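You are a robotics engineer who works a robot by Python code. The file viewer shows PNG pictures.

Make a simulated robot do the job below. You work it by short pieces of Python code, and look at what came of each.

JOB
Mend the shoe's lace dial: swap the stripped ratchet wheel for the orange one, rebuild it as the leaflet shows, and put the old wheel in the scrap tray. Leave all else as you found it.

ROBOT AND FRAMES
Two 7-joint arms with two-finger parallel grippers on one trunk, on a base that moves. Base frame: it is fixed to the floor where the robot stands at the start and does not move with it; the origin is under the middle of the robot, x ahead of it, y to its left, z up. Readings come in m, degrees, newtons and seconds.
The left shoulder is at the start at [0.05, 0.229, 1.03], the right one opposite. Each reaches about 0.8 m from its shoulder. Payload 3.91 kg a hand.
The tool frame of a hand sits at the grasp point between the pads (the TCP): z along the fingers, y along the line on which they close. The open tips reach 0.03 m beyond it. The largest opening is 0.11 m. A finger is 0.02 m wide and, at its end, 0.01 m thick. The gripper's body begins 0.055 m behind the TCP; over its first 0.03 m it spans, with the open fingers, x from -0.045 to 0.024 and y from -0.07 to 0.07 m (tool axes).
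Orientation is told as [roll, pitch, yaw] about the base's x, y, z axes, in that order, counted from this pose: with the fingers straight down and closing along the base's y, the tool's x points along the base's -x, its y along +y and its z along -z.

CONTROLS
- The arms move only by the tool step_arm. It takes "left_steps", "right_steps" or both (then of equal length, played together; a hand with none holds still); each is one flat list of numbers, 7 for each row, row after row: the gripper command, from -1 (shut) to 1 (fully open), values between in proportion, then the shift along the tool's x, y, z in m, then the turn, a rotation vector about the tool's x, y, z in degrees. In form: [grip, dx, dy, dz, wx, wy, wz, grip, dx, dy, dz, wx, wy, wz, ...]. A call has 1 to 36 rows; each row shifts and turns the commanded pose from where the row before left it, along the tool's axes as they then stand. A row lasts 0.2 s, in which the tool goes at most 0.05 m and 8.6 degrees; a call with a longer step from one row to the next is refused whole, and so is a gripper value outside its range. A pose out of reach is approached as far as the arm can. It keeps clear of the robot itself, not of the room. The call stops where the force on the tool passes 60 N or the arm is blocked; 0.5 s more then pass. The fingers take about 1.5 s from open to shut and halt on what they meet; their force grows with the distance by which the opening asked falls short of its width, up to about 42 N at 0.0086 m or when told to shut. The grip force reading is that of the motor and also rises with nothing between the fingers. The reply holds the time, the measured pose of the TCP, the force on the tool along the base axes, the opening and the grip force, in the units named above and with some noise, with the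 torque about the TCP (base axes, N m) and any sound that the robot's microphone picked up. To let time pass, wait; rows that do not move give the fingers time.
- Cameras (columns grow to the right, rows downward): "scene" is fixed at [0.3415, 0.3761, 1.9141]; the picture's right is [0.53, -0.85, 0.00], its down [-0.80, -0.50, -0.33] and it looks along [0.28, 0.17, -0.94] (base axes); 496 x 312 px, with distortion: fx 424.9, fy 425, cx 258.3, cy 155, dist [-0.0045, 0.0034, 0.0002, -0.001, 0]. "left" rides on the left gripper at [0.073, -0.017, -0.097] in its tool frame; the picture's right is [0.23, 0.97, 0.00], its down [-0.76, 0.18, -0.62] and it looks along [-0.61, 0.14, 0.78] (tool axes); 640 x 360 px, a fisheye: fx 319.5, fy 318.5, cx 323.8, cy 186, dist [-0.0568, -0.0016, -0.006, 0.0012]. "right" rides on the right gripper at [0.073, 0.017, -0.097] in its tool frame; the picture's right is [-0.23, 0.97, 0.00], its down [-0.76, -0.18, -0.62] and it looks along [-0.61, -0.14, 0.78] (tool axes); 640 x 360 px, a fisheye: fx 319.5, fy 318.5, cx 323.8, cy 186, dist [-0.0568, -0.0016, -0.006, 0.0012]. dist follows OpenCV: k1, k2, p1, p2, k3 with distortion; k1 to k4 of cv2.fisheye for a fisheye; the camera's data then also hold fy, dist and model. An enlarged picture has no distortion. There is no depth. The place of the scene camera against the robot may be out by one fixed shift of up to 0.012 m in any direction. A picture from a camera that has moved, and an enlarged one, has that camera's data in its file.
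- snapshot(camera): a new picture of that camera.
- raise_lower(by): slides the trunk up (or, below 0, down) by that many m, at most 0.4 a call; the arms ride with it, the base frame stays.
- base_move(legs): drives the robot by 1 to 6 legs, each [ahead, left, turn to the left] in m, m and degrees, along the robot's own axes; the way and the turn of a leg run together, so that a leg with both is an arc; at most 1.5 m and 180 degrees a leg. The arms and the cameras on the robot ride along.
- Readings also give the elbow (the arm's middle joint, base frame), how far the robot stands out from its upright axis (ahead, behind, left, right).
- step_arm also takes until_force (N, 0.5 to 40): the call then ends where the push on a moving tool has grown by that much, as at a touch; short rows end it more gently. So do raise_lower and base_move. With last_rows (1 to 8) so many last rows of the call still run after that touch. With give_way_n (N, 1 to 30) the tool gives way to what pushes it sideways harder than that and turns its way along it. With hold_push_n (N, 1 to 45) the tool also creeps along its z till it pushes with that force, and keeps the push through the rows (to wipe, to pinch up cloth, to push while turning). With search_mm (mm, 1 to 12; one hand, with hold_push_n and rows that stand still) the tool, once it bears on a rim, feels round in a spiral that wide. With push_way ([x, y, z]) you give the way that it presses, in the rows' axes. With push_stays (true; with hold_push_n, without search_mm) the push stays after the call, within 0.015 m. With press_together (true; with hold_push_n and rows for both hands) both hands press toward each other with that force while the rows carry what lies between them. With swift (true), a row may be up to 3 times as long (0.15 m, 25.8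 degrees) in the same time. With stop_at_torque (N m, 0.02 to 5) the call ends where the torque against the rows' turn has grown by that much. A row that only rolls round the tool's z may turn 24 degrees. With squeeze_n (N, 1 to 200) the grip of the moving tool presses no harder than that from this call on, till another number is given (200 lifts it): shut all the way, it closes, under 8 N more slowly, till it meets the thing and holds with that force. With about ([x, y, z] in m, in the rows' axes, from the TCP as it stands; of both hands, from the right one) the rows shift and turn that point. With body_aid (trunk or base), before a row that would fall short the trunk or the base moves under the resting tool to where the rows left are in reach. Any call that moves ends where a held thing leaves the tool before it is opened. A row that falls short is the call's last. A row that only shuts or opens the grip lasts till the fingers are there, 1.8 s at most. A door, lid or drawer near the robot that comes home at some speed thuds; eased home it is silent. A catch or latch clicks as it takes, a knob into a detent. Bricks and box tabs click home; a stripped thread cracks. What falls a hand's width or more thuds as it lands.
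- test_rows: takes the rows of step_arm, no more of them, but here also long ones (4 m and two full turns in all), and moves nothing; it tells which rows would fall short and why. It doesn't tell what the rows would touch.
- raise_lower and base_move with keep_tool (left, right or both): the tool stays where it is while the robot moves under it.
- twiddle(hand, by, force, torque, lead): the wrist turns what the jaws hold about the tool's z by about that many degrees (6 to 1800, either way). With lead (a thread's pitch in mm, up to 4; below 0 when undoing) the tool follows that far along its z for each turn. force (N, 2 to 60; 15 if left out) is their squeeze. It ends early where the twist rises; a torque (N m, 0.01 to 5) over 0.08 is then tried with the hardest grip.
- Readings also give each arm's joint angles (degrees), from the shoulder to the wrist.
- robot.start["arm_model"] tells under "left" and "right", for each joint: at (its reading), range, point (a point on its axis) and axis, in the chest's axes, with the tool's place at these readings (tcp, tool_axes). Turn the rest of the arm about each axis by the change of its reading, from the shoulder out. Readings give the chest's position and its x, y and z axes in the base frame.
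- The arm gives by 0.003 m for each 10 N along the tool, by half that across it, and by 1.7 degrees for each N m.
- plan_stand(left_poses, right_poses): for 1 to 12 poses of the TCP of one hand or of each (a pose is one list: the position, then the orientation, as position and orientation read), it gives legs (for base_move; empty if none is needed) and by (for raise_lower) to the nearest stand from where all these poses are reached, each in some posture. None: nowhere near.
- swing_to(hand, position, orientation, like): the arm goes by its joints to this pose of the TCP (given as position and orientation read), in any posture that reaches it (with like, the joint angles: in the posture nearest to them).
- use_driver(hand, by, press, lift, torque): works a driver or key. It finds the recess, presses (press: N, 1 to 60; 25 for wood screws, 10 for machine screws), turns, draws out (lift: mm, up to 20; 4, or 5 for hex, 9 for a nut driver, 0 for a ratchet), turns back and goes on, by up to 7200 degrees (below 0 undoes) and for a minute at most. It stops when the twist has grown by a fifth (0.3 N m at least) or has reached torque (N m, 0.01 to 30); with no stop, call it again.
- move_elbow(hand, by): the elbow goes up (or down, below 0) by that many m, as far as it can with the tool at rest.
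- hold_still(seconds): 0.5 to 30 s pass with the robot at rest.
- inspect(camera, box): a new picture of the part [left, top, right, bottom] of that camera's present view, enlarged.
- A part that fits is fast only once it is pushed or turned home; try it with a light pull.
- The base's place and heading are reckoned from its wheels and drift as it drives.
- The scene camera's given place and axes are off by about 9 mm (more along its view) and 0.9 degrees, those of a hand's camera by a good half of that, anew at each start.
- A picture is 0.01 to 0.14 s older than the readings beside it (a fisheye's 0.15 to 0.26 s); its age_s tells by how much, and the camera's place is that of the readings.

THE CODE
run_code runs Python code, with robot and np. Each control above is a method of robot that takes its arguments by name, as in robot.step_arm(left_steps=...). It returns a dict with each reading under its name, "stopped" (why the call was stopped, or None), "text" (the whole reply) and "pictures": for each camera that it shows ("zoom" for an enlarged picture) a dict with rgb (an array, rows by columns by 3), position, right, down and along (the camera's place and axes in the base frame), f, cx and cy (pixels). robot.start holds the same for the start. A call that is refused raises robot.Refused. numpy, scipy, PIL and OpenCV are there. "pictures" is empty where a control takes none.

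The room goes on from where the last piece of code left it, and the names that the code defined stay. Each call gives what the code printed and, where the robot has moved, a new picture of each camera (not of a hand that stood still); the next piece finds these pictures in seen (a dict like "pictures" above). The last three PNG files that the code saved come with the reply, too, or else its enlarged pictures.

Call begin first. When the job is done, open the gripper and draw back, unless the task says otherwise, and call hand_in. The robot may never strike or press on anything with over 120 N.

Request:
begin()

```text
The code runs in /workdir/runs/start0.
clock: 0.0
left_position: [0.3537, 0.4102, 1.2101]
left_orientation: [0.1, 0.0, -0.1]
left_contact_force: [0.4, -0.2, 0.3]
left_moment: [0.01, 0.0, -0.02]
left_grip_width: 0.1098
left_gripper_force: 0.0
left_joint angles: [-5.4, 137.0, 27.4, 73.6, 134.5, -115.2, 8.3]
left_elbow: [0.088, 0.4351, 1.263]
right_position: [0.2855, 0.04, 1.223]
right_orientation: [-0.1, 0.0, 0.0]
right_contact_force: [0.9, 0.1, 0.8]
right_moment: [0.01, -0.01, -0.02]
right_grip_width: 0.1102
right_gripper_force: 0.1
right_joint angles: [140.5, 2.4, -77.8, 69.5, -42.8, 115.2, -96.0]
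right_elbow: [0.2445, -0.2198, 1.2702]
trunk travel left (down, up): [-0.25, 0.253]
robot x, y, heading: [0.0021, 0.0007, 0.2]
stands out: [0.399, 0.295, 0.504, 0.295]
chest position: [-0.0001, -0.0005, 1.0316]
chest axes: [[1.0, 0.0, 0.0], [0.0, 1.0, 0.0], [0.0, 0.0, 1.0]]
at 0 s; pictures: scene, right, left
```

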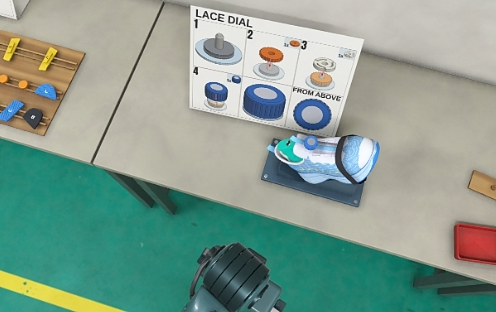

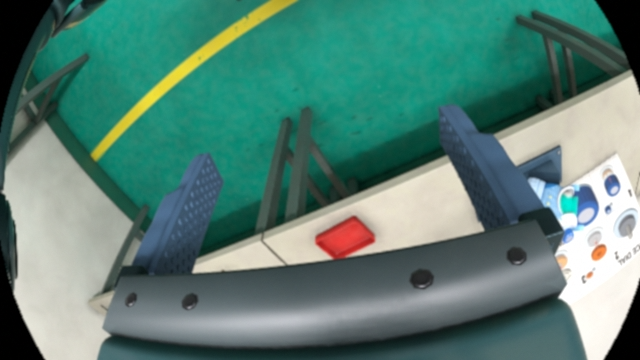

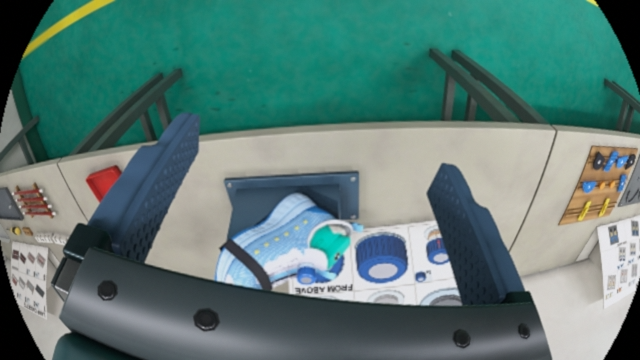

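```python
import cv2
from PIL import Image
print(robot.start.keys())
for k,v in robot.start['pictures'].items():
    print(k,{a:b for a,b in v.items() if a!='rgb'})
r=robot.inspect(camera='scene',box=[180,0,370,140])
print(r['text'])
r=robot.inspect(camera='scene',box=[255,120,390,215])
print(r['text'])
print(robot.start['arm_model'])
```

```text
dict_keys(['stopped', 'text', 'clock', 'left_position', 'left_orientation', 'left_contact_force', 'left_moment', 'left_grip_width', 'left_gripper_force', 'left_joint angles', 'left_elbow', 'right_position', 'right_orientation', 'right_contact_force', 'right_moment', 'right_grip_width', 'right_gripper_force', 'right_joint angles', 'right_elbow', 'trunk travel left (down, up)', 'robot x, y, heading', 'stands out', 'chest position', 'chest axes', 'pictures', 'arm_model'])
scene {'position': array([0.3415, 0.3761, 1.9141]), 'right': array([ 0.5292, -0.8485,  0.    ]), 'down': array([-0.8018, -0.5001, -0.3272]), 'along': array([ 0.2777,  0.1732, -0.9449]), 'f': 424.9, 'cx': 258.3, 'cy': 155.0, 'fy': 425.0, 'dist': array([-0.0045,  0.0034,  0.0002, -0.001 ,  0.    ]), 'model': 'radial', 'age_s': 0.073}
right {'position': array([0.2114, 0.0569, 1.3197]), 'right': array([ 2.267e-01,  9.740e-01, -6.000e-04]), 'down': array([ 0.7616, -0.1769,  0.6235]), 'along': array([ 0.6071, -0.1419, -0.7818]), 'f': 319.5, 'cx': 323.8, 'cy': 186.0, 'fy': 318.5, 'dist': array([-0.0568, -0.0016, -0.006 ,  0.0012]), 'model': 'fisheye', 'age_s': 0.209}
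left {'position': array([0.2812, 0.3924, 1.3095]), 'right': array([-2.279e-01,  9.737e-01, -2.000e-04]), 'down': array([0.7615, 0.1783, 0.6232]), 'along': array([ 0.6069,  0.1418, -0.782 ]), 'f': 319.5, 'cx': 323.8, 'cy': 186.0, 'fy': 318.5, 'dist': array([-0.0568, -0.0016, -0.006 ,  0.0012]), 'model': 'fisheye', 'age_s': 0.236}
2.22 times; it has an f, cx and cy of its own
3.28 times; it has an f, cx and cy of its own
{'left': {'at': [-5.39, 137.02, 27.4, 73.58, 134.47, -115.17, 8.31], 'range': [[-66.0, 170.0], [-23.0, 147.0], [-147.0, 147.0], [2.0, 144.0], [-164.0, 164.0], [-115.0, 115.0], [-172.0, 172.0]], 'point': [[0.05, 0.1646, 0.0], [0.05, 0.229, 0.0], [0.0564, 0.2924, 0.0677], [0.0896, 0.4336, 0.2304], [0.1717, 0.4361, 0.2839], [0.3544, 0.4095, 0.3707], [0.3544, 0.4095, 0.3157]], 'axis': [[0.0, -1.0, 0.0], [0.9956, 0.0, -0.094], [-0.0687, -0.6817, -0.7284], [0.4013, 0.6496, -0.6458], [-0.8955, 0.1303, -0.4255], [-0.1439, -0.9896, -0.0001], [-0.0002, 0.0, 1.0]], 'slides': [False, False, False, False, False, False, False], 'tcp': [0.3544, 0.4095, 0.1807], 'tool_axes': [[-1.0, -0.0006, -0.0002], [-0.0006, 1.0, 0.0], [0.0002, 0.0, -1.0]]}, 'right': {'at': [140.48, 2.43, -77.81, 69.54, -42.79, 115.16, -95.99], 'range': [[-66.0, 170.0], [-23.0, 147.0], [-147.0, 147.0], [2.0, 144.0], [-164.0, 164.0], [-115.0, 115.0], [-172.0, 172.0]], 'point': [[0.05, -0.1646, 0.0], [0.05, -0.229, 0.0], [0.1091, -0.2329, 0.0717], [0.2443, -0.2226, 0.2423], [0.2663, -0.1438, 0.2964], [0.2855, 0.0398, 0.3831], [0.2855, 0.0398, 0.3281]], 'axis': [[0.0, -1.0, 0.0], [0.7714, 0.0, -0.6363], [0.6357, -0.0423, 0.7707], [-0.7597, -0.2109, 0.6151], [0.0943, 0.9002, 0.4252], [-0.9946, 0.1041, 0.0002], [-0.0002, 0.0, -1.0]], 'slides': [False, False, False, False, False, False, False], 'tcp': [0.2855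, 0.0398, 0.1931], 'tool_axes': [[-1.0, -0.0002, 0.0002], [-0.0002, 1.0, 0.0], [-0.0002, 0.0, -1.0]]}}
at 0 s; pictures: 002_zoom.png, 003_zoom.png
```

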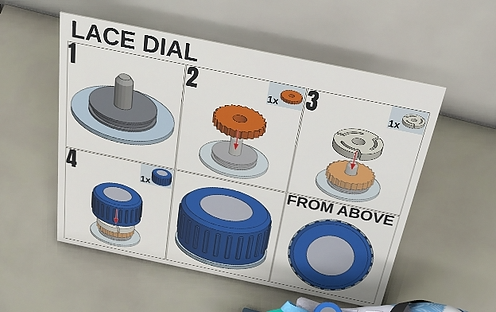

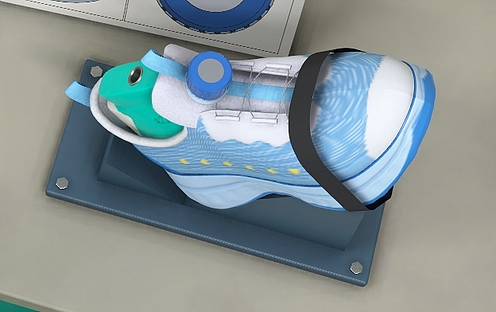

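```python
r=robot.inspect(camera='scene',box=[190,15,290,78])
r=robot.inspect(camera='scene',box=[270,30,360,87])
r=robot.inspect(camera='scene',box=[400,150,496,280])
```

```text
at 0 s; pictures: 004_zoom.png, 005_zoom.png, 006_zoom.png
```

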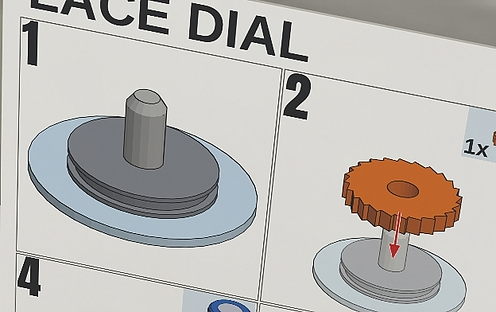

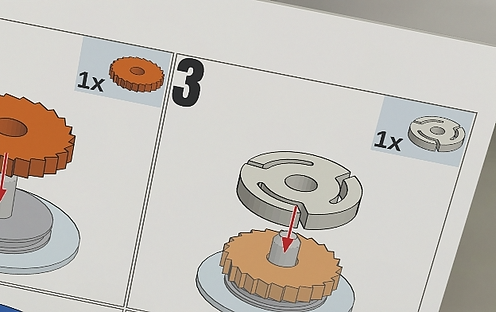

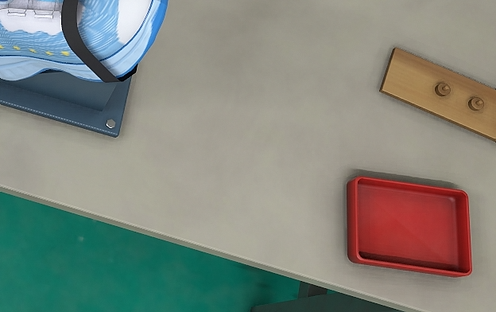

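```python
r=robot.inspect(camera='scene',box=[0,20,110,150])
r=robot.inspect(camera='left',box=[0,140,140,330])
r=robot.inspect(camera='right',box=[280,170,440,290])
```

```text
at 0 s; pictures: 007_zoom.png, 008_zoom.png, 009_zoom.png
```

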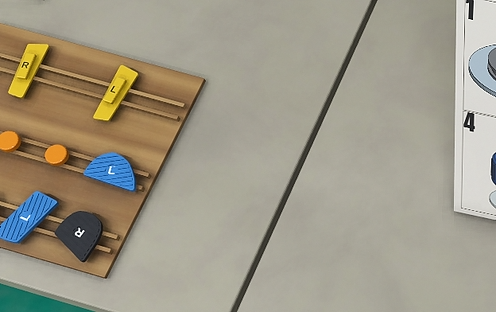

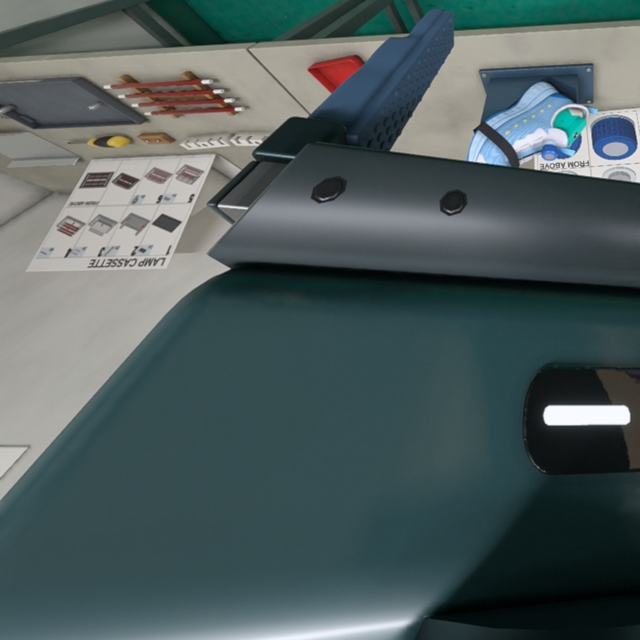

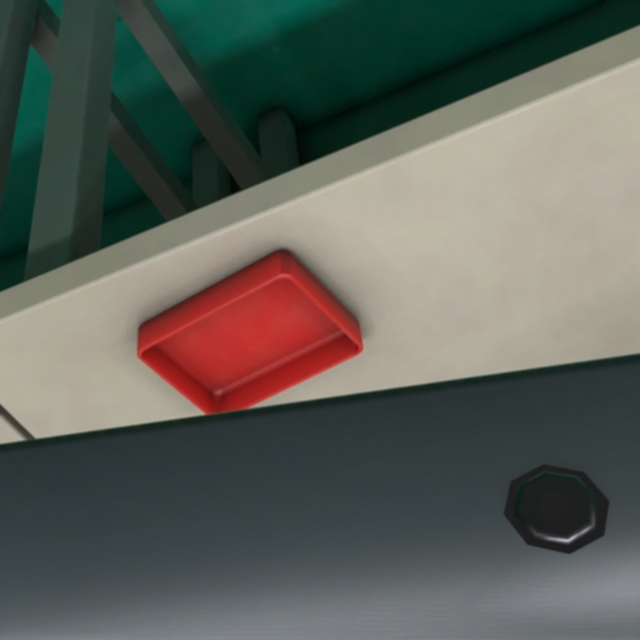

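```python
from scipy.spatial.transform import Rotation as Rot
def ray(c,u,v):
    fy=c.get('fy',c['f'])
    K=np.array([[c['f'],0,c['cx']],[0,fy,c['cy']],[0,0,1.]])
    p=np.array([[[u,v]]],float)
    m=c.get('model')
    if m=='fisheye':
        x=(u-c['cx'])/c['f'];y=(v-c['cy'])/fy
        td=np.hypot(x,y);k=c['dist'];t=td
        for _ in range(20):
            f=t*(1+k[0]*t**2+k[1]*t**4+k[2]*t**6+k[3]*t**8)-td
            df=1+3*k[0]*t**2+5*k[1]*t**4+7*k[2]*t**6+9*k[3]*t**8
            t-=f/df
        d=np.array([x/max(td,1e-9)*np.sin(t),y/max(td,1e-9)*np.sin(t),np.cos(t)])
    elif m=='radial':
        q=cv2.undistortPoints(p,K,np.array(c['dist']))[0,0]; d=np.array([q[0],q[1],1])
    else:
        d=np.array([(u-c['cx'])/c['f'],(v-c['cy'])/fy,1])
    w=d[0]*np.array(c['right'])+d[1]*np.array(c['down'])+d[2]*np.array(c['along'])
    return np.array(c['position'],float),w/np.linalg.norm(w)
def proj(c,P):
    P=np.atleast_2d(np.array(P,float))-np.array(c['position'])
    X=P@np.array(c['right']);Y=P@np.array(c['down']);Z=P@np.array(c['along'])
    fy=c.get('fy',c['f']);m=c.get('model')
    if m=='fisheye':
        r=np.hypot(X,Y);t=np.arctan2(r,Z);k=c['dist']
        td=t*(1+k[0]*t**2+k[1]*t**4+k[2]*t**6+k[3]*t**8)
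        x=X/np.maximum(r,1e-12)*td;y=Y/np.maximum(r,1e-12)*td
    else:
        x=X/Z;y=Y/Z
        if m=='radial':
            k=c['dist'];r2=x*x+y*y;s=1+k[0]*r2+k[1]*r2*r2
            x,y=x*s+2*k[2]*x*y+k[3]*(r2+2*x*x),y*s+k[2]*(r2+2*y*y)+2*k[3]*x*y
    return np.squeeze(np.stack([c['f']*x+c['cx'],fy*y+c['cy']],-1))
def tri(rays):
    A=np.zeros((3,3));b=np.zeros(3)
    for o,d in rays:
        M=np.eye(3)-np.outer(d,d);A+=M;b+=M@o
    P=np.linalg.solve(A,b)
    return P,[round(float(np.linalg.norm(np.cross(P-o,d))),4) for o,d in rays]
def onz(c,u,v,z):
    o,d=ray(c,u,v);return o+d*(z-o[2])/d[2]
S=robot.start['pictures']
print('dial',tri([ray(S['scene'],311,142),ray(S['left'],306,277)]))
print('tray',tri([ray(S['scene'],478,243),ray(S['right'],345,237)]))
print('bolt',tri([ray(S['scene'],357,203),ray(S['left'],229,184)]))
print('bolt2',tri([ray(S['scene'],266,177),ray(S['left'],353,179)]))
print({a:b for a,b in r['pictures']['zoom'].items() if a!='rgb'})
```

```text
dial (array([0.69402947, 0.45792662, 1.0176301 ]), [0.002, 0.002])
tray (array([ 0.75633712, -0.02126612,  0.82322514]), [0.0016, 0.0016])
bolt (array([0.68195991, 0.29270438, 0.83956567]), [0.0049, 0.0049])
bolt2 (array([0.61462124, 0.52411213, 0.84384428]), [0.0013, 0.0013])
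{'position': array([0.2114, 0.0569, 1.3197]), 'right': array([ 2.267e-01,  9.740e-01, -6.000e-04]), 'down': array([ 0.7616, -0.1769,  0.6235]), 'along': array([ 0.6071, -0.1419, -0.7818]), 'f': 1170.3, 'cx': 168.7, 'cy': 139.4, 'age_s': 0.209}
at 0 s; pictures: none, as the robot has not moved
```

```python
c=S['scene']
for uv in [(93,163),(496,281),(300,222),(484,184),(470,187),(475,170),(190,108),(333,140),(163,3)]:
    print(uv,onz(c,*uv,0.82).round(3))
print('edge joint', tri([ray(S['scene'],93,163),ray(S['left'],556,126)]))
R0=np.diag([-1.,1,-1])
def Rof(o): return Rot.from_euler('xyz',o,degrees=True).as_matrix()@R0
def oof(R): return Rot.from_matrix(R@R0.T).as_euler('xyz',degrees=True)
last=dict(robot.start)
def upd(r):
    global last
    for k,v in r.items():
        if k!='pictures': last[k]=v
    return r
def pose(h): return np.array(last[h+'_position'],float),Rof(last[h+'_orientation'])
G={'left':1.0,'right':1.0}
def mkrows(p0,Ra,p1,Rb,g,step=0.04,astep=7.5,n=None):
    rv=Rot.from_matrix(Ra.T@Rb).as_rotvec()
    d=np.array(p1)-p0
    if n is None: n=max(1,int(np.ceil(np.linalg.norm(d)/step)),int(np.ceil(np.degrees(np.linalg.norm(rv))/astep)))
    rows=[];R=Ra.copy()
    for i in range(n):
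        rows+= [g]+list(R.T@d/n)+list(np.degrees(rv)/n)
        R=R@Rot.from_rotvec(rv/n).as_matrix()
    return [float(x) for x in rows]
def show(r,h):
    print(h,'p',np.round(r[h+'_position'],4),'o',r[h+'_orientation'],'F',r[h+'_contact_force'],'M',r[h+'_moment'],'w',r[h+'_grip_width'],'gf',r[h+'_gripper_force'],'stopped:',r['stopped'])
    for l in r['text'].split('\n'):
        if not any(l.startswith(k) for k in ['left_','right_','clock','trunk','robot x','stands','chest','at ']): print('   >',l)
def goto(h,p=None,o=None,g=None,step=0.04,astep=7.5,R=None,quiet=False,**kw):
    p0,Ra=pose(h)
    if g is not None: G[h]=g
    p1=p0 if p is None else np.array(p,float)
    Rb=R if R is not None else (Ra if o is None else Rof(o))
    rows=mkrows(p0,Ra,p1,Rb,G[h],step,astep)
    for i in range(0,len(rows),7*36):
        r=upd(robot.step_arm(**{h+'_steps':rows[i:i+7*36]},**kw))
        if r['stopped']: break
    if not quiet: show(r,h)
    return r
def test(h,p,o=None,R=None):
    p0,Ra=pose(h)
    rows=mkrows(p0,Ra,np.array(p,float),R if R is not None else (Ra if o is None else Rof(o)),G[h])
    print(robot.test_rows(**{h+'_steps':rows})['text'])
print(robot.plan_stand(right_poses=[[0.694,0.458,1.03,0,0,16],[0.694,0.458,1.10,0,0,16],[0.756,-0.02,0.87,0,0,16],[0.9,0.0,0.85,0,0,16]])['text'])
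```

```text
(93, 163) [0.407 0.944 0.82 ]
(496, 281) [ 0.695 -0.098  0.82 ]
(300, 222) [0.565 0.388 0.82 ]
(484, 184) [0.912 0.022 0.82 ]
(470, 187) [0.885 0.051 0.82 ]
(475, 170) [0.936 0.058 0.82 ]
(190, 108) [0.68  0.815 0.82 ]
(333, 140) [0.809 0.425 0.82 ]
(163, 3) [0.931 1.093 0.82 ]
edge joint (array([0.40102033, 0.96404248, 0.78624219]), [0.0083, 0.0083])
legs: [[0.375, 0.375, 0.0]]
by: 0.0
at 0 s; pictures: scene
```

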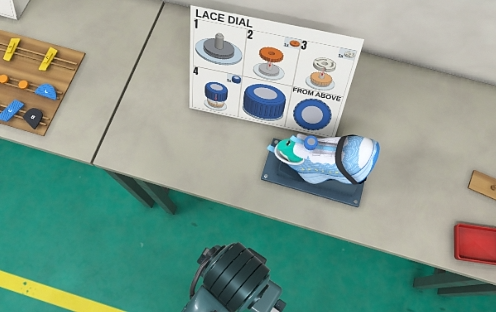

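```python
r=upd(robot.base_move(legs=[[0,0,15.3],[0.27,0.08,0]]))
print(r['text'])
```

```text
clock: 3.2
left_position: [0.4751, 0.6335, 1.2117]
left_orientation: [0.0, 0.0, 15.1]
left_contact_force: [-0.3, 0.2, 0.5]
left_moment: [0.02, -0.01, -0.01]
left_grip_width: 0.1098
left_gripper_force: 0.0
left_joint angles: [-5.4, 137.0, 27.4, 73.6, 134.5, -115.2, 8.3]
left_elbow: [0.2128, 0.5857, 1.2593]
right_position: [0.5042, 0.2581, 1.223]
right_orientation: [0.1, 0.0, 15.0]
right_contact_force: [0.7, 0.8, 0.6]
right_moment: [0.01, 0.0, -0.01]
right_grip_width: 0.1102
right_gripper_force: 0.1
right_joint angles: [140.5, 2.4, -77.8, 69.5, -42.8, 115.2, -96.0]
right_elbow: [0.5317, -0.0075, 1.2719]
trunk travel left (down, up): [-0.25, 0.253]
robot x, y, heading: [0.2386, 0.1476, 15.2]
stands out: [0.4, 0.295, 0.504, 0.295]
chest position: [0.2374, 0.1455, 1.0296]
chest axes: [[0.9655, 0.2604, -0.0001], [-0.2604, 0.9655, 0.0], [0.0001, 0.0, 1.0]]
at 3 s; pictures: scene, right, left
```

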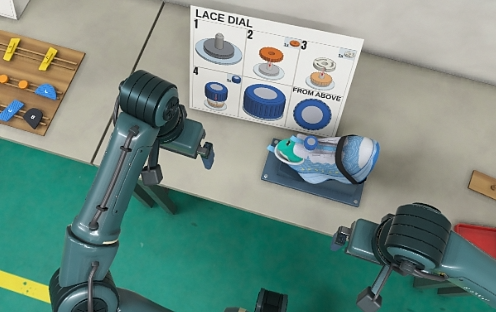

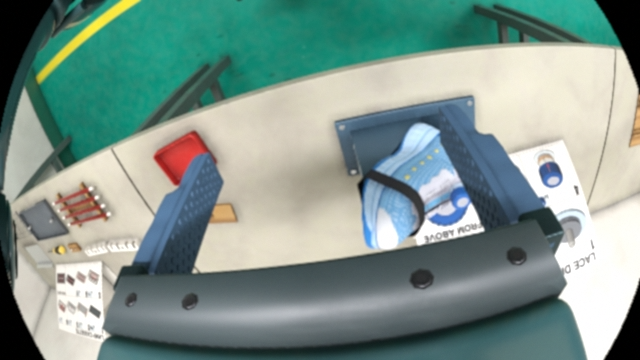

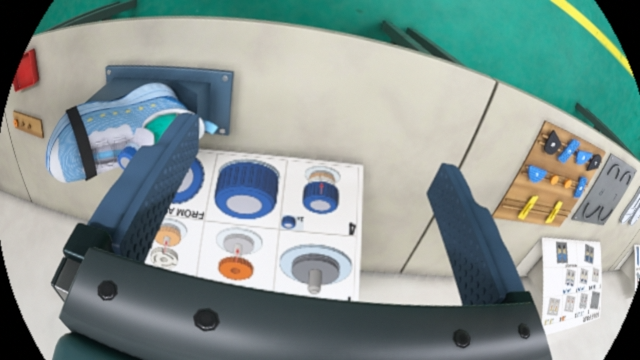

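```python
YAW=15.3
test('right',[0.78,-0.02,1.15],[0,0,YAW])
r=goto('right',[0.78,-0.02,1.15],[0,0,YAW])
print(r['right_joint angles'],r['right_elbow'])
```

```text
every row is in reach
right p [ 0.7781 -0.0191  1.1473] o [0.1, 0.1, 15.0] F [0.3, 0.5, -0.6] M [0.01, -0.04, 0.0] w 0.1102 gf 0.1 stopped: None
   > right joints allow a turn about the tool's z of: [330.0, -20.0]
[137.6, 38.5, -112.4, 66.4, -59.8, 112.7, -153.4] [0.5639, -0.1864, 1.2137]
at 6 s; pictures: scene, right
```

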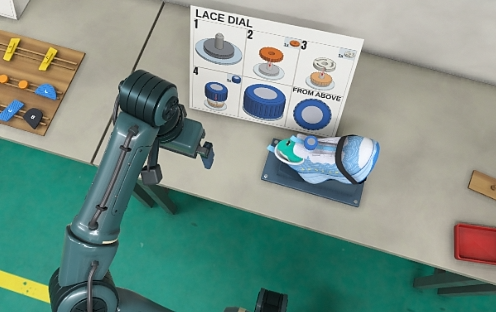

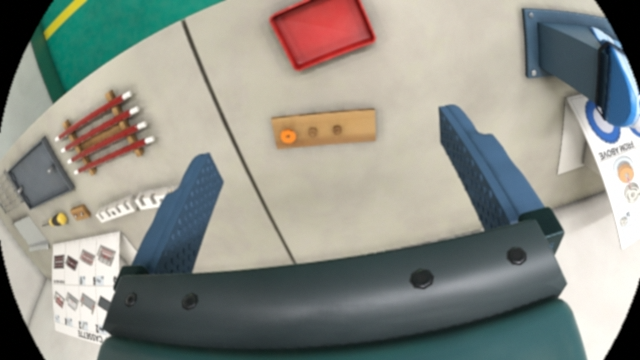

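```python
A1=robot.inspect(camera='right',box=[265,75,385,195])['pictures']['zoom']
print(onz(seen['right'],288,136,0.84))
r=goto('right',[0.86,-0.05,0.96],[0,0,YAW])
print(r['right_joint angles'],r['right_elbow'],r['chest position'])
```

```text
[ 0.93532643 -0.06714934  0.84      ]
right p [ 0.8636 -0.0484  0.9635] o [-0.1, 0.0, 15.6] F [-0.7, -0.3, -0.1] M [-0.02, 0.0, -0.01] w 0.1102 gf 0.1 stopped: None
   > right joints allow a turn about the tool's z of: [340.0, -10.0]
[119.2, 43.1, -118.6, 66.7, -67.8, 91.5, -162.0] [0.6037, -0.2003, 1.1389] [0.2377, 0.1458, 1.0298]
at 8 s; pictures: scene, right, 017_zoom.png
```

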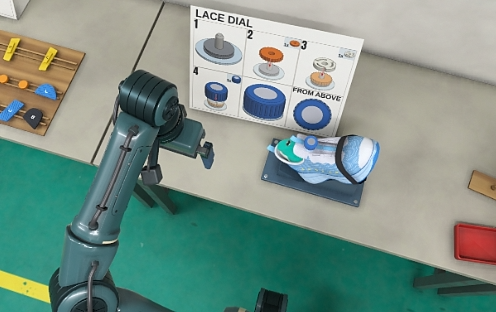

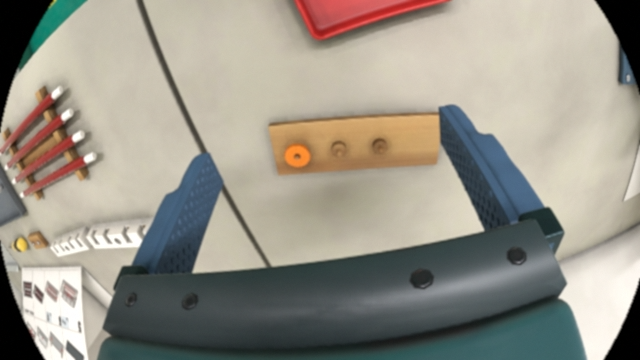

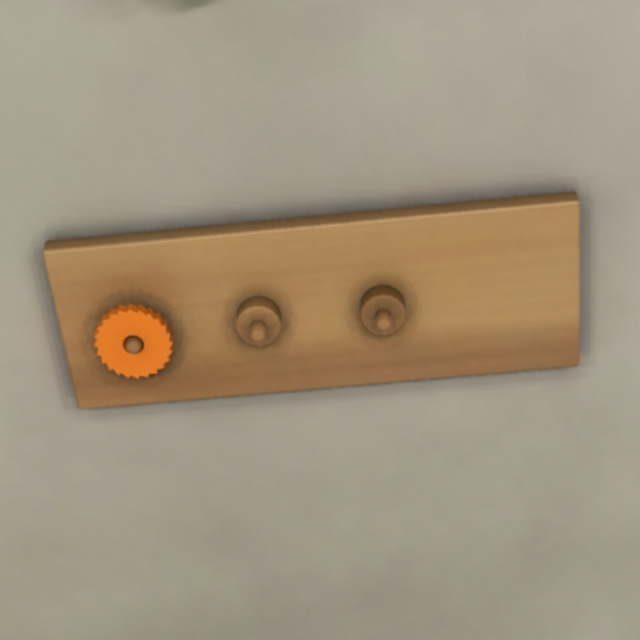

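```python
A2=robot.inspect(camera='right',box=[275,90,395,210])['pictures']['zoom']
r=goto('right',[0.91,-0.02,0.93],[0,0,YAW])
r=upd(robot.hold_still(seconds=0.5));show(r,'right')
f=robot.snapshot(camera='right')['pictures']['right']
print(proj(f,[0.935,-0.067,0.845]))
A3=robot.inspect(camera='right',box=[235,20,395,180])['pictures']['zoom']
```

```text
right p [ 0.909  -0.0196  0.9292] o [-0.1, 0.1, 15.6] F [-0.3, -0.4, 0.6] M [0.02, -0.04, -0.04] w 0.1102 gf 0.1 stopped: None
   > right joints allow a turn about the tool's z of: [340.0, 0.0]
right p [ 0.9091 -0.0197  0.9292] o [-0.1, 0.0, 15.6] F [-0.9, -0.7, 0.4] M [-0.04, -0.06, 0.02] w 0.1102 gf 0.1 stopped: None
[253.38176504 131.28127302]
at 9 s; pictures: scene, right, 020_zoom.png, 024_zoom.png
```

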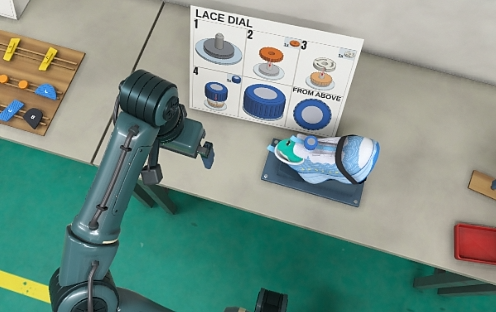

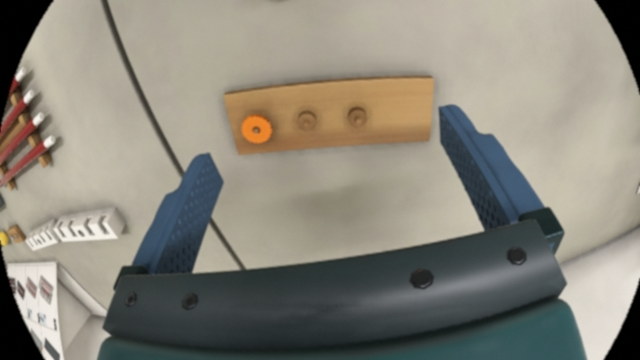

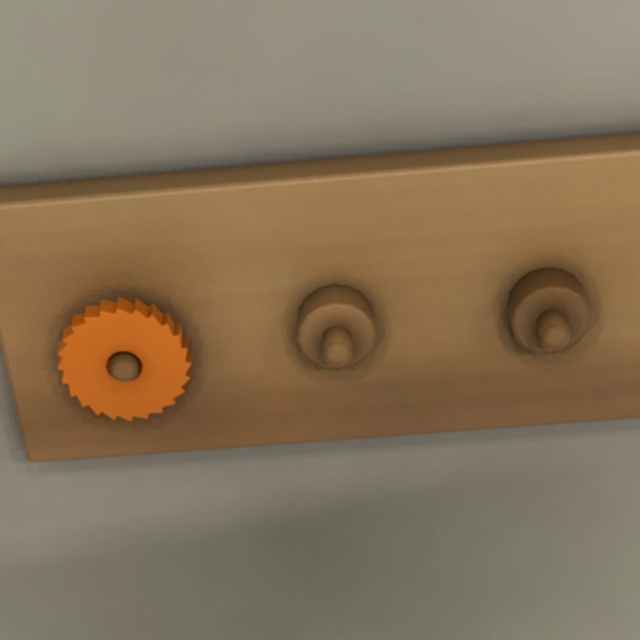

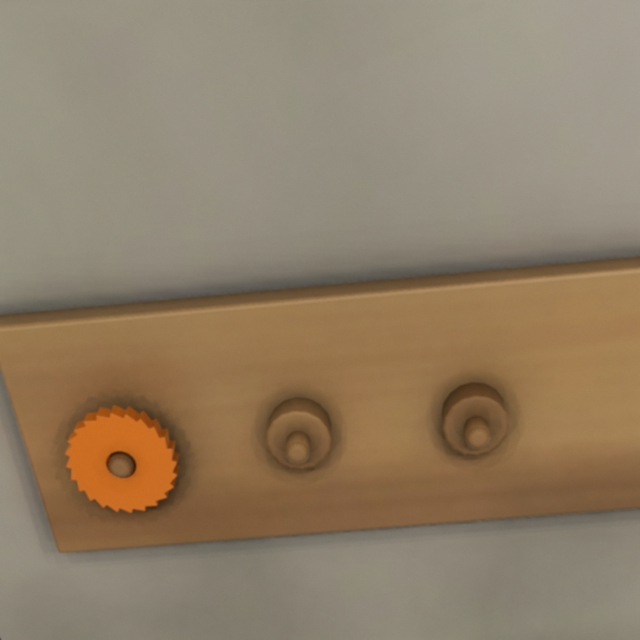

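```python
print('wheel',tri([ray(A1,134,344),ray(A2,124,366),ray(A3,121,465)]))
print('peg1',tri([ray(A1,258,333),ray(A2,338,354),ray(A3,298,453)]))
print('peg2',tri([ray(A1,383,321),ray(A2,555,337),ray(A3,478,437)]))
print('corner',tri([ray(A1,80,407),ray(A2,29,460),ray(A3,60,551)]))
P,_=tri([ray(A1,134,344),ray(A2,124,366),ray(A3,121,465)])
print(np.linalg.norm(onz(A3,66,463,P[2])-onz(A3,176,463,P[2])))
print(np.linalg.norm(onz(A3,107,465,P[2])-onz(A3,135,465,P[2])))
for c in (A1,A2,A3): print({a:b for a,b in c.items() if a!='rgb'})
```

```text
wheel (array([ 0.9460473 , -0.06921538,  0.82372713]), [0.001, 0.0007, 0.0003])
peg1 (array([ 0.94320092, -0.0321132 ,  0.82085084]), [0.0011, 0.0006, 0.0006])
peg2 (array([0.94005519, 0.00588556, 0.8170228 ]), [0.0009, 0.0008, 0.0008])
corner (array([ 0.97607118, -0.08836268,  0.81184697]), [0.0009, 0.0008, 0.0002])
0.022926301904673374
0.0058432800444154194
{'position': array([ 0.7044, -0.0226,  1.2464]), 'right': array([-0.034 ,  0.9994, -0.    ]), 'down': array([0.7823, 0.0266, 0.6223]), 'along': array([ 0.6219,  0.0212, -0.7828]), 'f': 1597.0, 'cx': 313.0, 'cy': 593.8, 'age_s': 0.207}
{'position': array([ 0.7894, -0.0529,  1.0608]), 'right': array([-4.260e-02,  9.991e-01, -9.000e-04]), 'down': array([0.7811, 0.0338, 0.6236]), 'along': array([ 0.6231,  0.0259, -0.7818]), 'f': 1616.8, 'cx': 258.4, 'cy': 515.6, 'age_s': 0.214}
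{'position': array([ 0.8346, -0.0251,  1.0263]), 'right': array([-4.370e-02,  9.991e-01, -3.000e-04]), 'down': array([0.7812, 0.0343, 0.6233]), 'along': array([ 0.6227,  0.027 , -0.7819]), 'f': 1086.1, 'cx': 356.7, 'cy': 660.2, 'age_s': 0.213}
at 9 s; pictures: none, as the robot has not moved
```

```python
W0=np.array([0.946,-0.069,0.824])
def zoom(h,P,half=45,settle=True):
    if settle: upd(robot.hold_still(seconds=0.5))
    f=robot.snapshot(camera=h)['pictures'][h]
    u,v=proj(f,P)
    W,H=f['rgb'].shape[1],f['rgb'].shape[0]
    box=[int(max(0,u-half)),int(max(0,v-half)),int(min(W,u+half)),int(min(H,v+half))]
    z=dict(robot.inspect(camera=h,box=box)['pictures']['zoom'])
    z['full']=f; z['hand']=h
    if h!='scene': z['tp'],z['tR']=pose(h)
    return z
def save(name,ims,cols=3,size=None):
    ims=[i['rgb'] if isinstance(i,dict) else i for i in ims]
    if size: ims=[cv2.resize(np.ascontiguousarray(i),(size,int(size*i.shape[0]/i.shape[1])),interpolation=cv2.INTER_AREA) for i in ims]
    h=max(i.shape[0] for i in ims);w=max(i.shape[1] for i in ims)
    cols=min(cols,len(ims));rows=(len(ims)+cols-1)//cols
    M=np.zeros((rows*h,cols*w,3),np.uint8)
    for k,i in enumerate(ims): M[k//cols*h:k//cols*h+i.shape[0],k%cols*w:k%cols*w+i.shape[1]]=i
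    Image.fromarray(M).save(name)
CAL=[]
for (dp,o) in [((0,0,0.075),(0,0,5)),((0,0,0.075),(0,0,-40)),((0,0,0.075),(0,0,-85)),((0,0,0.075),(0,0,-130)),((0,0,0.16),(0,0,-130)),((-0.02,0,0.16),(0,0,-60)),((-0.05,0.0,0.08),(0,-25,-10)),((-0.02,0.05,0.08),(-20,0,-10))]:
    r=goto('right',W0+np.array(dp),o,quiet=True)
    z=zoom('right',W0,half=53); CAL.append(z)
    print(last['right_position'],last['right_orientation'],last['right_joint angles'],r['stopped'])
save('cal.png',CAL,cols=4,size=400)
```

```text
[0.9457, -0.0701, 0.9009] [0.1, 0.1, 5.0] [102.1, 27.8, -116.5, 27.0, -66.6, 90.5, -173.2] None
[0.9473, -0.0691, 0.8975] [-0.1, -0.1, -40.3] [102.0, 27.6, -117.5, 27.3, -66.1, 89.7, -127.5] None
[0.9459, -0.0698, 0.9004] [0.1, 0.1, -85.0] [104.3, 27.4, -124.3, 28.2, -59.9, 88.8, -83.2] None
[0.9453, -0.0696, 0.8982] [0.1, -0.1, -129.7] [104.2, 27.0, -125.5, 27.8, -58.8, 88.5, -38.8] None
[0.9463, -0.0689, 0.9656] [-0.1, 0.0, -130.2] [103.8, 17.7, -125.1, 5.8, -58.2, 100.1, -47.8] None
[0.9249, -0.0676, 0.9818] [0.4, -0.1, -59.9] [110.9, 31.8, -111.6, 35.8, -71.5, 98.0, -102.9] None
[0.894, -0.0693, 0.9063] [0.2, -24.9, -10.2] [116.8, 53.5, -120.0, 86.7, -95.0, 69.1, -121.5] None
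[0.9264, -0.019, 0.9042] [-20.1, 0.1, -9.8] [101.8, 16.6, -120.2, 27.4, -78.3, 99.0, -148.9] None
at 26 s; pictures: scene, right, cal.png
```

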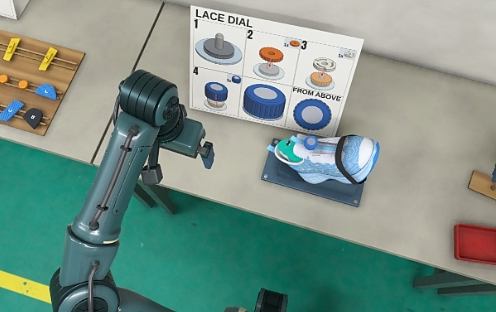

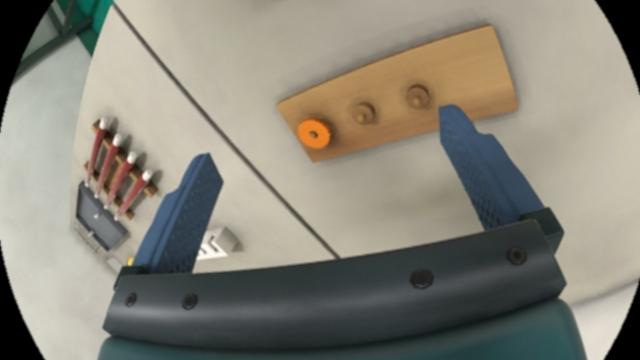

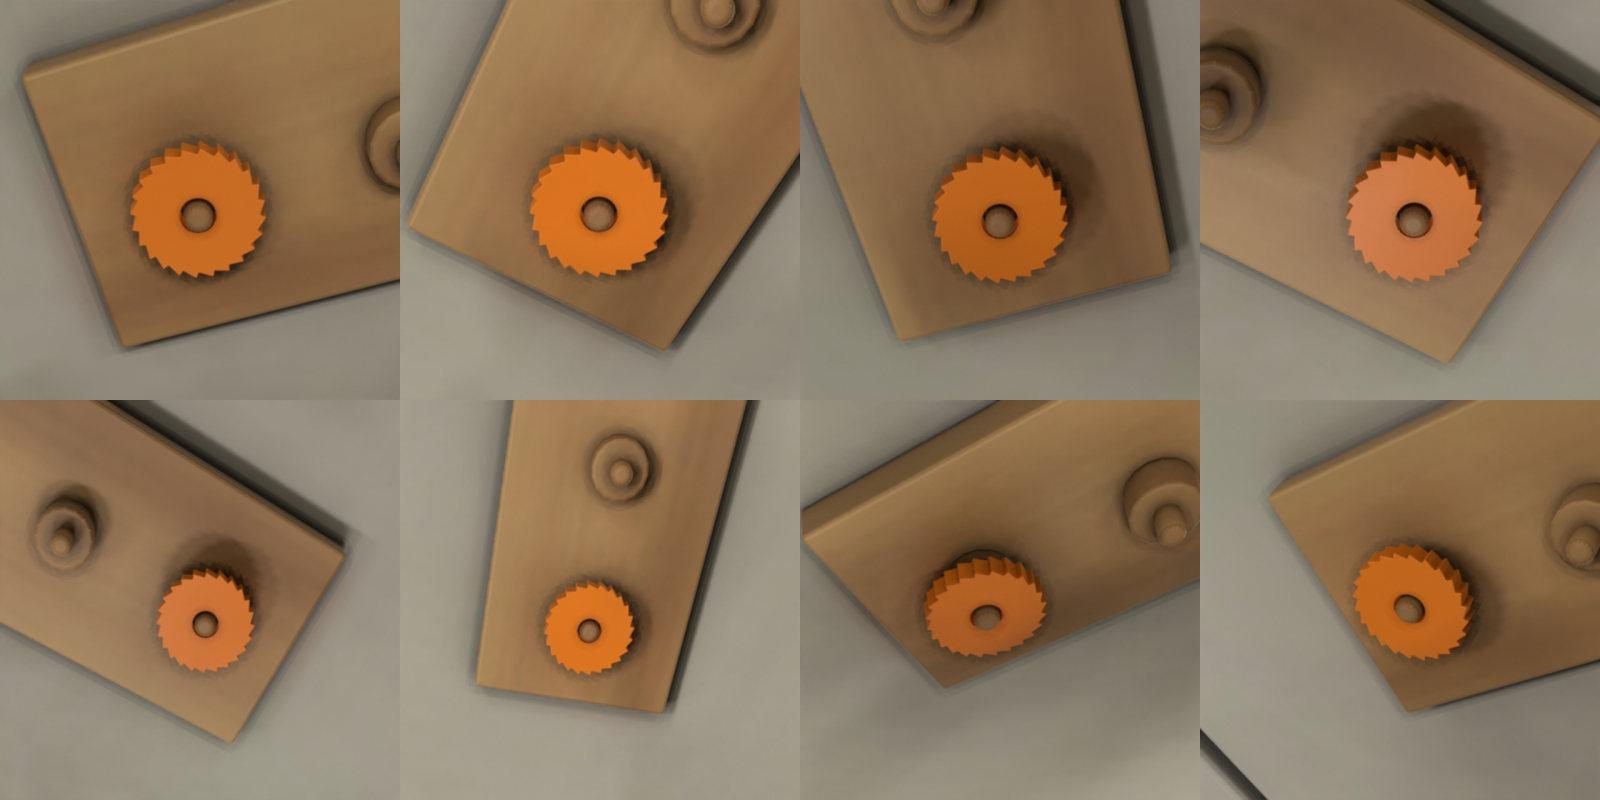

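```python
from scipy.optimize import least_squares
cen=[(198,215),(199,214),(199.5,221),(214,220),(205,224.5),(189.5,231),(186,217),(209,209)]
cA=[(125,347),(265,351),(370,271),None,(345,153),(266,313),(146,288),(209,311)]
cB=[(25,78),(8,225),(103,341),(248,364),(231,343),(76,285),(3,139),(70,97)]
def holefit(z,u,v):
    im=z['rgb'].astype(float); s=im[...,0]-im[...,2]
    pts=[]
    from scipy.ndimage import map_coordinates,gaussian_filter
    s=gaussian_filter(im[...,0],1)
    for a in np.linspace(0,2*np.pi,48,endpoint=False):
        rr=np.arange(10,38,0.25)
        p=map_coordinates(s,[v+rr*np.sin(a),u+rr*np.cos(a)],order=1)
        k=np.argmax(np.gradient(p)); pts.append((u+rr[k]*np.cos(a),v+rr[k]*np.sin(a)))
    return cv2.fitEllipse(np.array(pts,np.float32))
obs=[]
for z,c,a,b in zip(CAL,cen,cA,cB):
    e=holefit(z,c[0]*1.6,c[1]*1.6); print(np.round(np.array(c)*1.6,1),np.round(e[0],1),np.round(e[1],1),z['rgb'].shape)
    obs.append((z,0,e[0],1.0))
    if a: obs.append((z,1,np.array(a)*1.6,0.6))
    if b: obs.append((z,2,np.array(b)*1.6,0.6))
def corr(c,x):
    # correction expressed in the camera's own axes
    M=np.stack([c['right'],c['down'],c['along']],1)
    U,_,Vt=np.linalg.svd(M);M=U@Vt
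    M2=M@Rot.from_rotvec(x[3:6]).as_matrix()
    d=dict(c);d['position']=np.array(c['position'])+M@x[:3];d['right'],d['down'],d['along']=M2.T
    return d
def res(x):
    o=[]
    for z,i,uv,w in obs:
        o+=list(w*(proj(corr(z,x),x[6+3*i:9+3*i])-uv)/2.0)
    o+=list(x[:3]/0.004)+list(x[3:6]/np.radians(0.5))
    return np.array(o)
x0=np.r_[np.zeros(6),W0,[0.976,-0.088,0.81],[0.925,-0.09,0.81]]
sol=least_squares(res,x0,x_scale=0.001)
print(sol.x[:3]*1000,np.degrees(sol.x[3:6]),sol.x[6:].reshape(-1,3))
print(np.round(res(sol.x)*2,1))
print(np.sqrt(np.diag(np.linalg.inv(sol.jac.T@sol.jac)))*1000)
XC={'right':sol.x[:6].copy(),'left':np.zeros(6)}
```

```text
[316.8 344. ] [316.3 344.7] [56.  58.1] (640, 640, 3)
[318.4 342.4] [317.6 342.8] [56.6 59.9] (640, 640, 3)
[319.2 353.6] [319.3 354. ] [56.1 58.5] (640, 640, 3)
[342.4 352. ] [342.1 352.2] [56.9 59. ] (640, 640, 3)
[328.  359.2] [328.2 358.9] [42.  43.3] (640, 640, 3)
[303.2 369.6] [302.4 369.1] [37.6 39.8] (640, 640, 3)
[297.6 347.2] [297.6 347.3] [40.1 51.4] (640, 640, 3)
[334.4 334.4] [334.6 333.9] [42.9 53.4] (640, 640, 3)
[ 0.33738503  0.93460015 -4.1647291 ] [ 0.11286744 -0.28197319  0.26595454] [[ 0.94578022 -0.07029236  0.8217436 ]
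 [ 0.97632066 -0.0896775   0.81021175]
 [ 0.92158317 -0.09710407  0.81016833]]
[-2.6 -1.3 -1.8 -0.1 -3.5 -1.4  2.   3.8  1.1  0.5  1.3  3.1  7.6  0.8
  3.8 -1.7  1.9 -1.  -7.5  1.3 -4.3 -1.6  1.3  2.8 -1.1  3.   0.7  0.6
  0.5 -0.  -3.  -1.   0.6 -0.8  3.  -4.2  1.7 -0.8  2.9 -1.6 -1.8 -1.6
 -0.7  0.1 -3.1  0.1  0.2  0.5 -2.1  0.5 -1.1  1.1]
[0.6730222  0.70476851 1.50660113 2.74212713 4.21843449 5.61093295
 0.12348509 0.11977176 0.5541976  0.35290379 0.3703013  0.70919838
 0.29055613 0.28067434 0.59813573]
at 26 s; pictures: none, as the robot has not moved
```

```python
TH=np.radians(15.3)
EA=np.array([np.cos(TH),np.sin(TH),0]);EL=np.array([-np.sin(TH),np.cos(TH),0]);EZ=np.array([0,0,1.])
r=goto('right',[0.85,-0.02,1.0],[0,0,0])
r=goto('right',[0.72,0.05,1.10],[0,0,0])
r=upd(robot.raise_lower(by=0.09))
r=upd(robot.base_move(legs=[[0.06,0.09,0]]))
print(r['text'])
for P,o in [([0.694,0.458,1.04],[0,0,15]),([0.694,0.458,1.12],[0,0,15]),([0.694,0.458,1.04],[0,0,60]),([0.946,-0.07,0.845],[0,0,15]),([0.946,-0.07,0.845],[0,0,-75]),([0.946,-0.07,0.93],[0,0,-75])]:
    print(P,o);test('right',P,o)
```

```text
right p [ 0.8502 -0.0196  0.9986] o [-0.2, 0.0, -0.1] F [-1.2, -0.3, -0.3] M [0.01, -0.04, -0.03] w 0.1102 gf 0.0 stopped: None
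   > right joints allow a turn about the tool's z of: [320.0, -30.0]
right p [0.717  0.0468 1.0991] o [-0.3, -0.3, -0.1] F [-0.1, -0.9, 0.0] M [-0.03, 0.01, 0.01] w 0.1102 gf 0.0 stopped: None
   > right joints allow a turn about the tool's z of: [300.0, -60.0]
clock: 32.6
left_position: [0.5085, 0.7351, 1.3003]
left_orientation: [0.0, 0.0, 15.1]
left_contact_force: [0.3, 0.7, -0.2]
left_moment: [0.02, 0.03, 0.04]
left_grip_width: 0.1098
left_gripper_force: 0.0
left_joint angles: [-5.5, 137.1, 27.4, 73.5, 134.5, -115.2, 8.3]
left_elbow: [0.2504, 0.6855, 1.3536]
right_position: [0.7521, 0.1495, 1.1895]
right_orientation: [-0.3, -0.1, 0.0]
right_contact_force: [0.0, -1.0, 1.1]
right_moment: [-0.04, 0.02, -0.01]
right_grip_width: 0.1102
right_gripper_force: 0.2
right_joint angles: [134.3, 40.6, -105.4, 87.9, -57.5, 105.7, -117.6]
right_elbow: [0.6052, -0.0956, 1.2889]
trunk travel left (down, up): [-0.34, 0.163]
robot x, y, heading: [0.2753, 0.2456, 15.2]
stands out: [0.486, 0.295, 0.504, 0.485]
chest position: [0.2727, 0.2462, 1.1201]
chest axes: [[0.9655, 0.2603, -0.0003], [-0.2603, 0.9655, -0.0004], [0.0002, 0.0004, 1.0]]
[0.694, 0.458, 1.04] [0, 0, 15]
every row is in reach
[0.694, 0.458, 1.12] [0, 0, 15]
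every row is in reach
[0.694, 0.458, 1.04] [0, 0, 60]
every row is in reach
[0.946, -0.07, 0.845] [0, 0, 15]
right hand would fall short: row 11, 12 (row 11: joint 7 at its end (1 is at the shoulder); short by 0.013 m and 1.0 degrees; another posture of the arm reaches the last pose; with body_aid the robot looks for a place from which the rows are in reach)
[0.946, -0.07, 0.845] [0, 0, -75]
every row is in reach
[0.946, -0.07, 0.93] [0, 0, -75]
every row is in reach
at 33 s; pictures: scene, right, left
```

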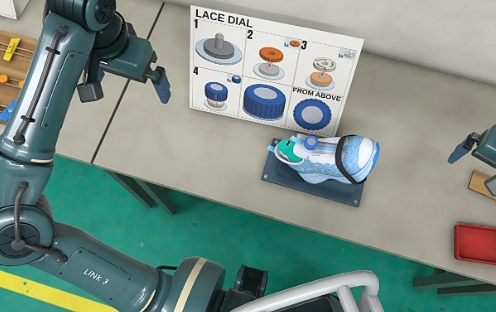

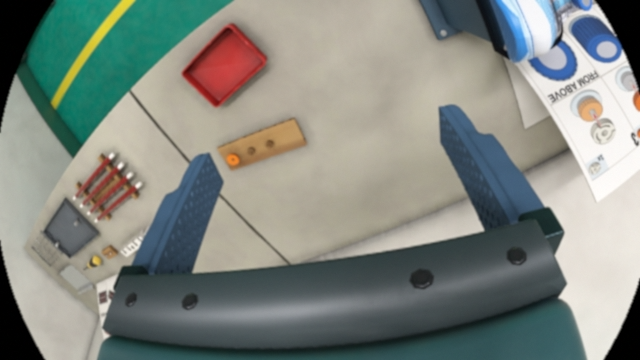

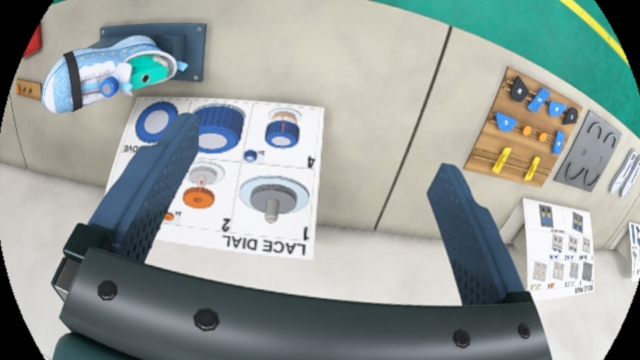

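```python
L=seen['left'];Sc=seen['scene']
print('top left',tri([ray(Sc,191,6),ray(L,313,259)]))
print('bottom left',tri([ray(Sc,190,108),ray(L,324,107)]))
print('bottom right',tri([ray(Sc,333,140),ray(L,136,97)]))
print('top right',tri([ray(Sc,363,39),ray(seen['right'],598,201)]))
print('dial',tri([ray(Sc,311,142),ray(L,106,88)]))
ims=[]
for b in ([235,100,325,190],[165,150,245,230],[235,160,325,250],[75,45,165,135]):
    ims.append(robot.inspect(camera='left',box=b)['pictures']['zoom']['rgb'][::-1,::-1])
save('leaf.png',ims,cols=2)
```

```text
top left (array([0.83877821, 0.88552896, 1.04832497]), [0.005, 0.005])
bottom left (array([0.69270709, 0.83298252, 0.77340015]), [0.002, 0.002])
bottom right (array([0.81862383, 0.42784845, 0.81468062]), [0.0069, 0.0069])
top right (array([0.95409425, 0.47490809, 1.07616515]), [0.0017, 0.0017])
dial (array([0.69997983, 0.45760277, 1.01075602]), [0.003, 0.003])
at 33 s; pictures: leaf.png
```

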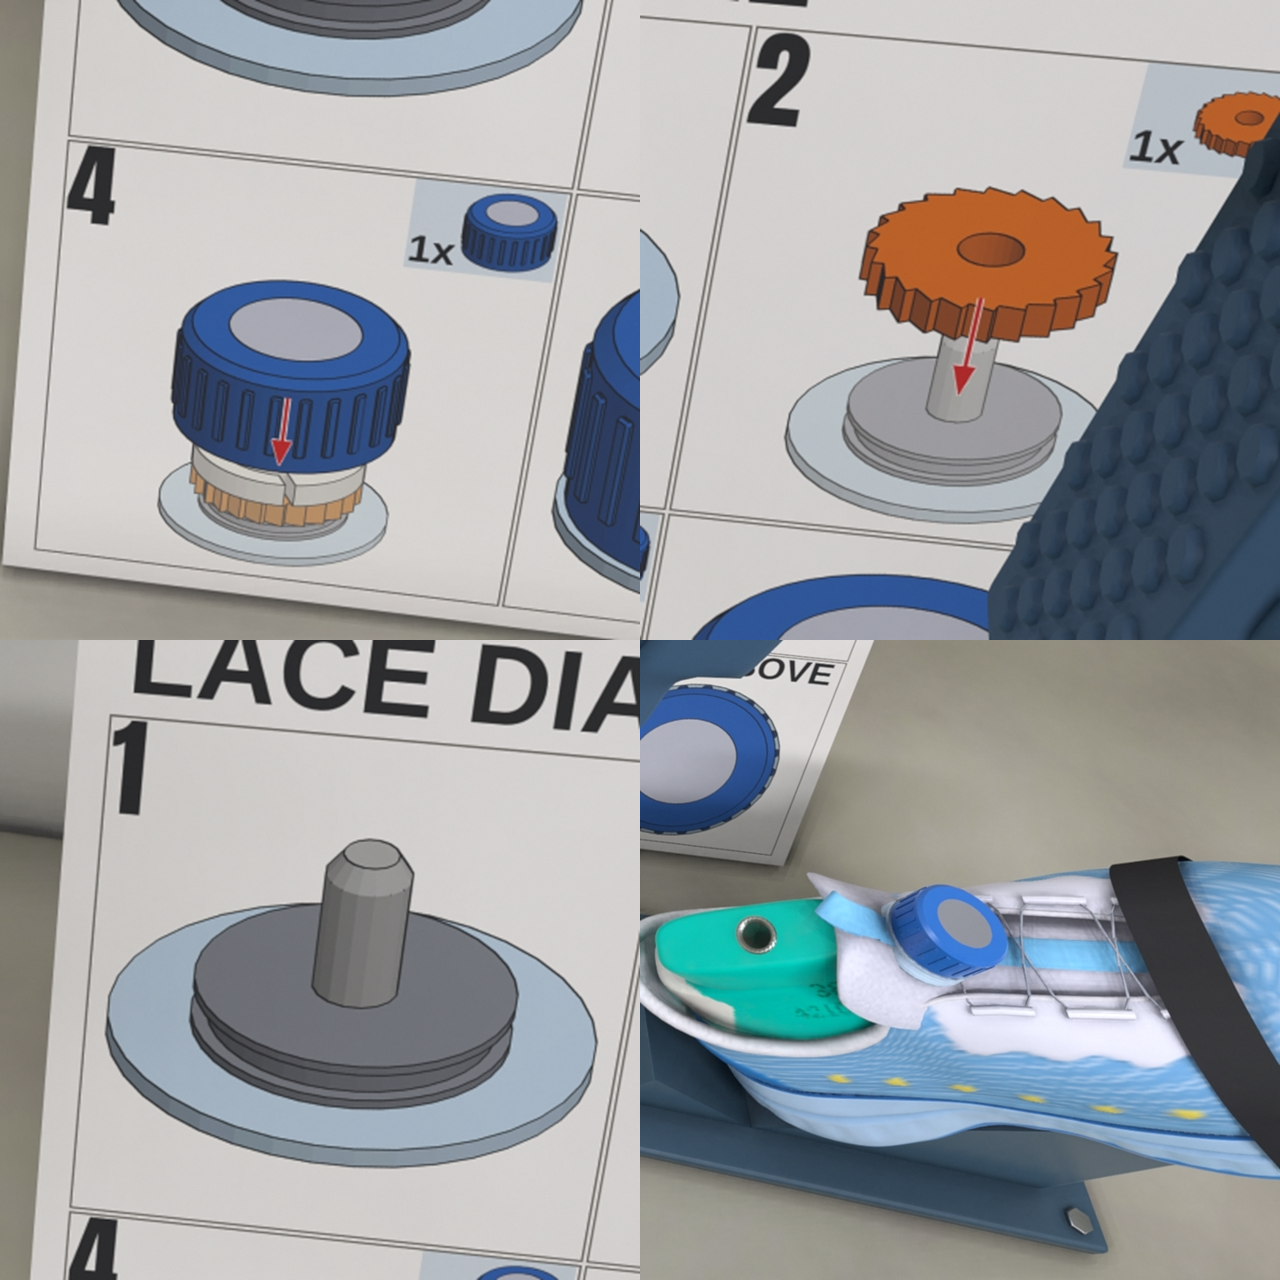

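```python
D0=np.array([0.697,0.458,1.013])
r=goto('right',D0+[0,0,0.16],[0,0,15])
DV=[]
for dp,o in [((0,0,0.12),(0,0,15)),((0,0,0.075),(0,0,15)),((0,0,0.075),(0,0,-30)),((0,0,0.075),(0,0,-75))]:
    r=goto('right',D0+np.array(dp),o,quiet=True)
    DV.append(zoom('right',D0,half=53))
    print(last['right_position'],last['right_orientation'],last['right_joint angles'],r['stopped'])
save('dv.png',DV,cols=2)
```

```text
right p [0.6962 0.459  1.1737] o [-0.1, -0.1, 14.9] F [-0.2, -1.3, -0.3] M [-0.01, 0.01, -0.02] w 0.1102 gf 0.0 stopped: None
   > right joints allow a turn about the tool's z of: [250.0, -50.0]
[0.6962, 0.4575, 1.1335] [0.0, -0.2, 14.9] [121.8, -9.3, -100.7, 53.4, -55.6, 96.6, -118.0] None
[0.6988, 0.4588, 1.0881] [0.3, 0.4, 14.9] [117.8, -7.6, -102.3, 58.9, -57.8, 91.4, -115.9] None
[0.6968, 0.4561, 1.088] [0.4, -0.1, -29.8] [121.7, -7.8, -108.0, 60.8, -52.1, 87.7, -72.2] None
[0.6983, 0.4583, 1.0859] [-0.3, -0.2, -74.8] [125.2, -10.1, -114.6, 59.1, -44.5, 85.8, -30.6] None
at 42 s; pictures: scene, right, dv.png
```

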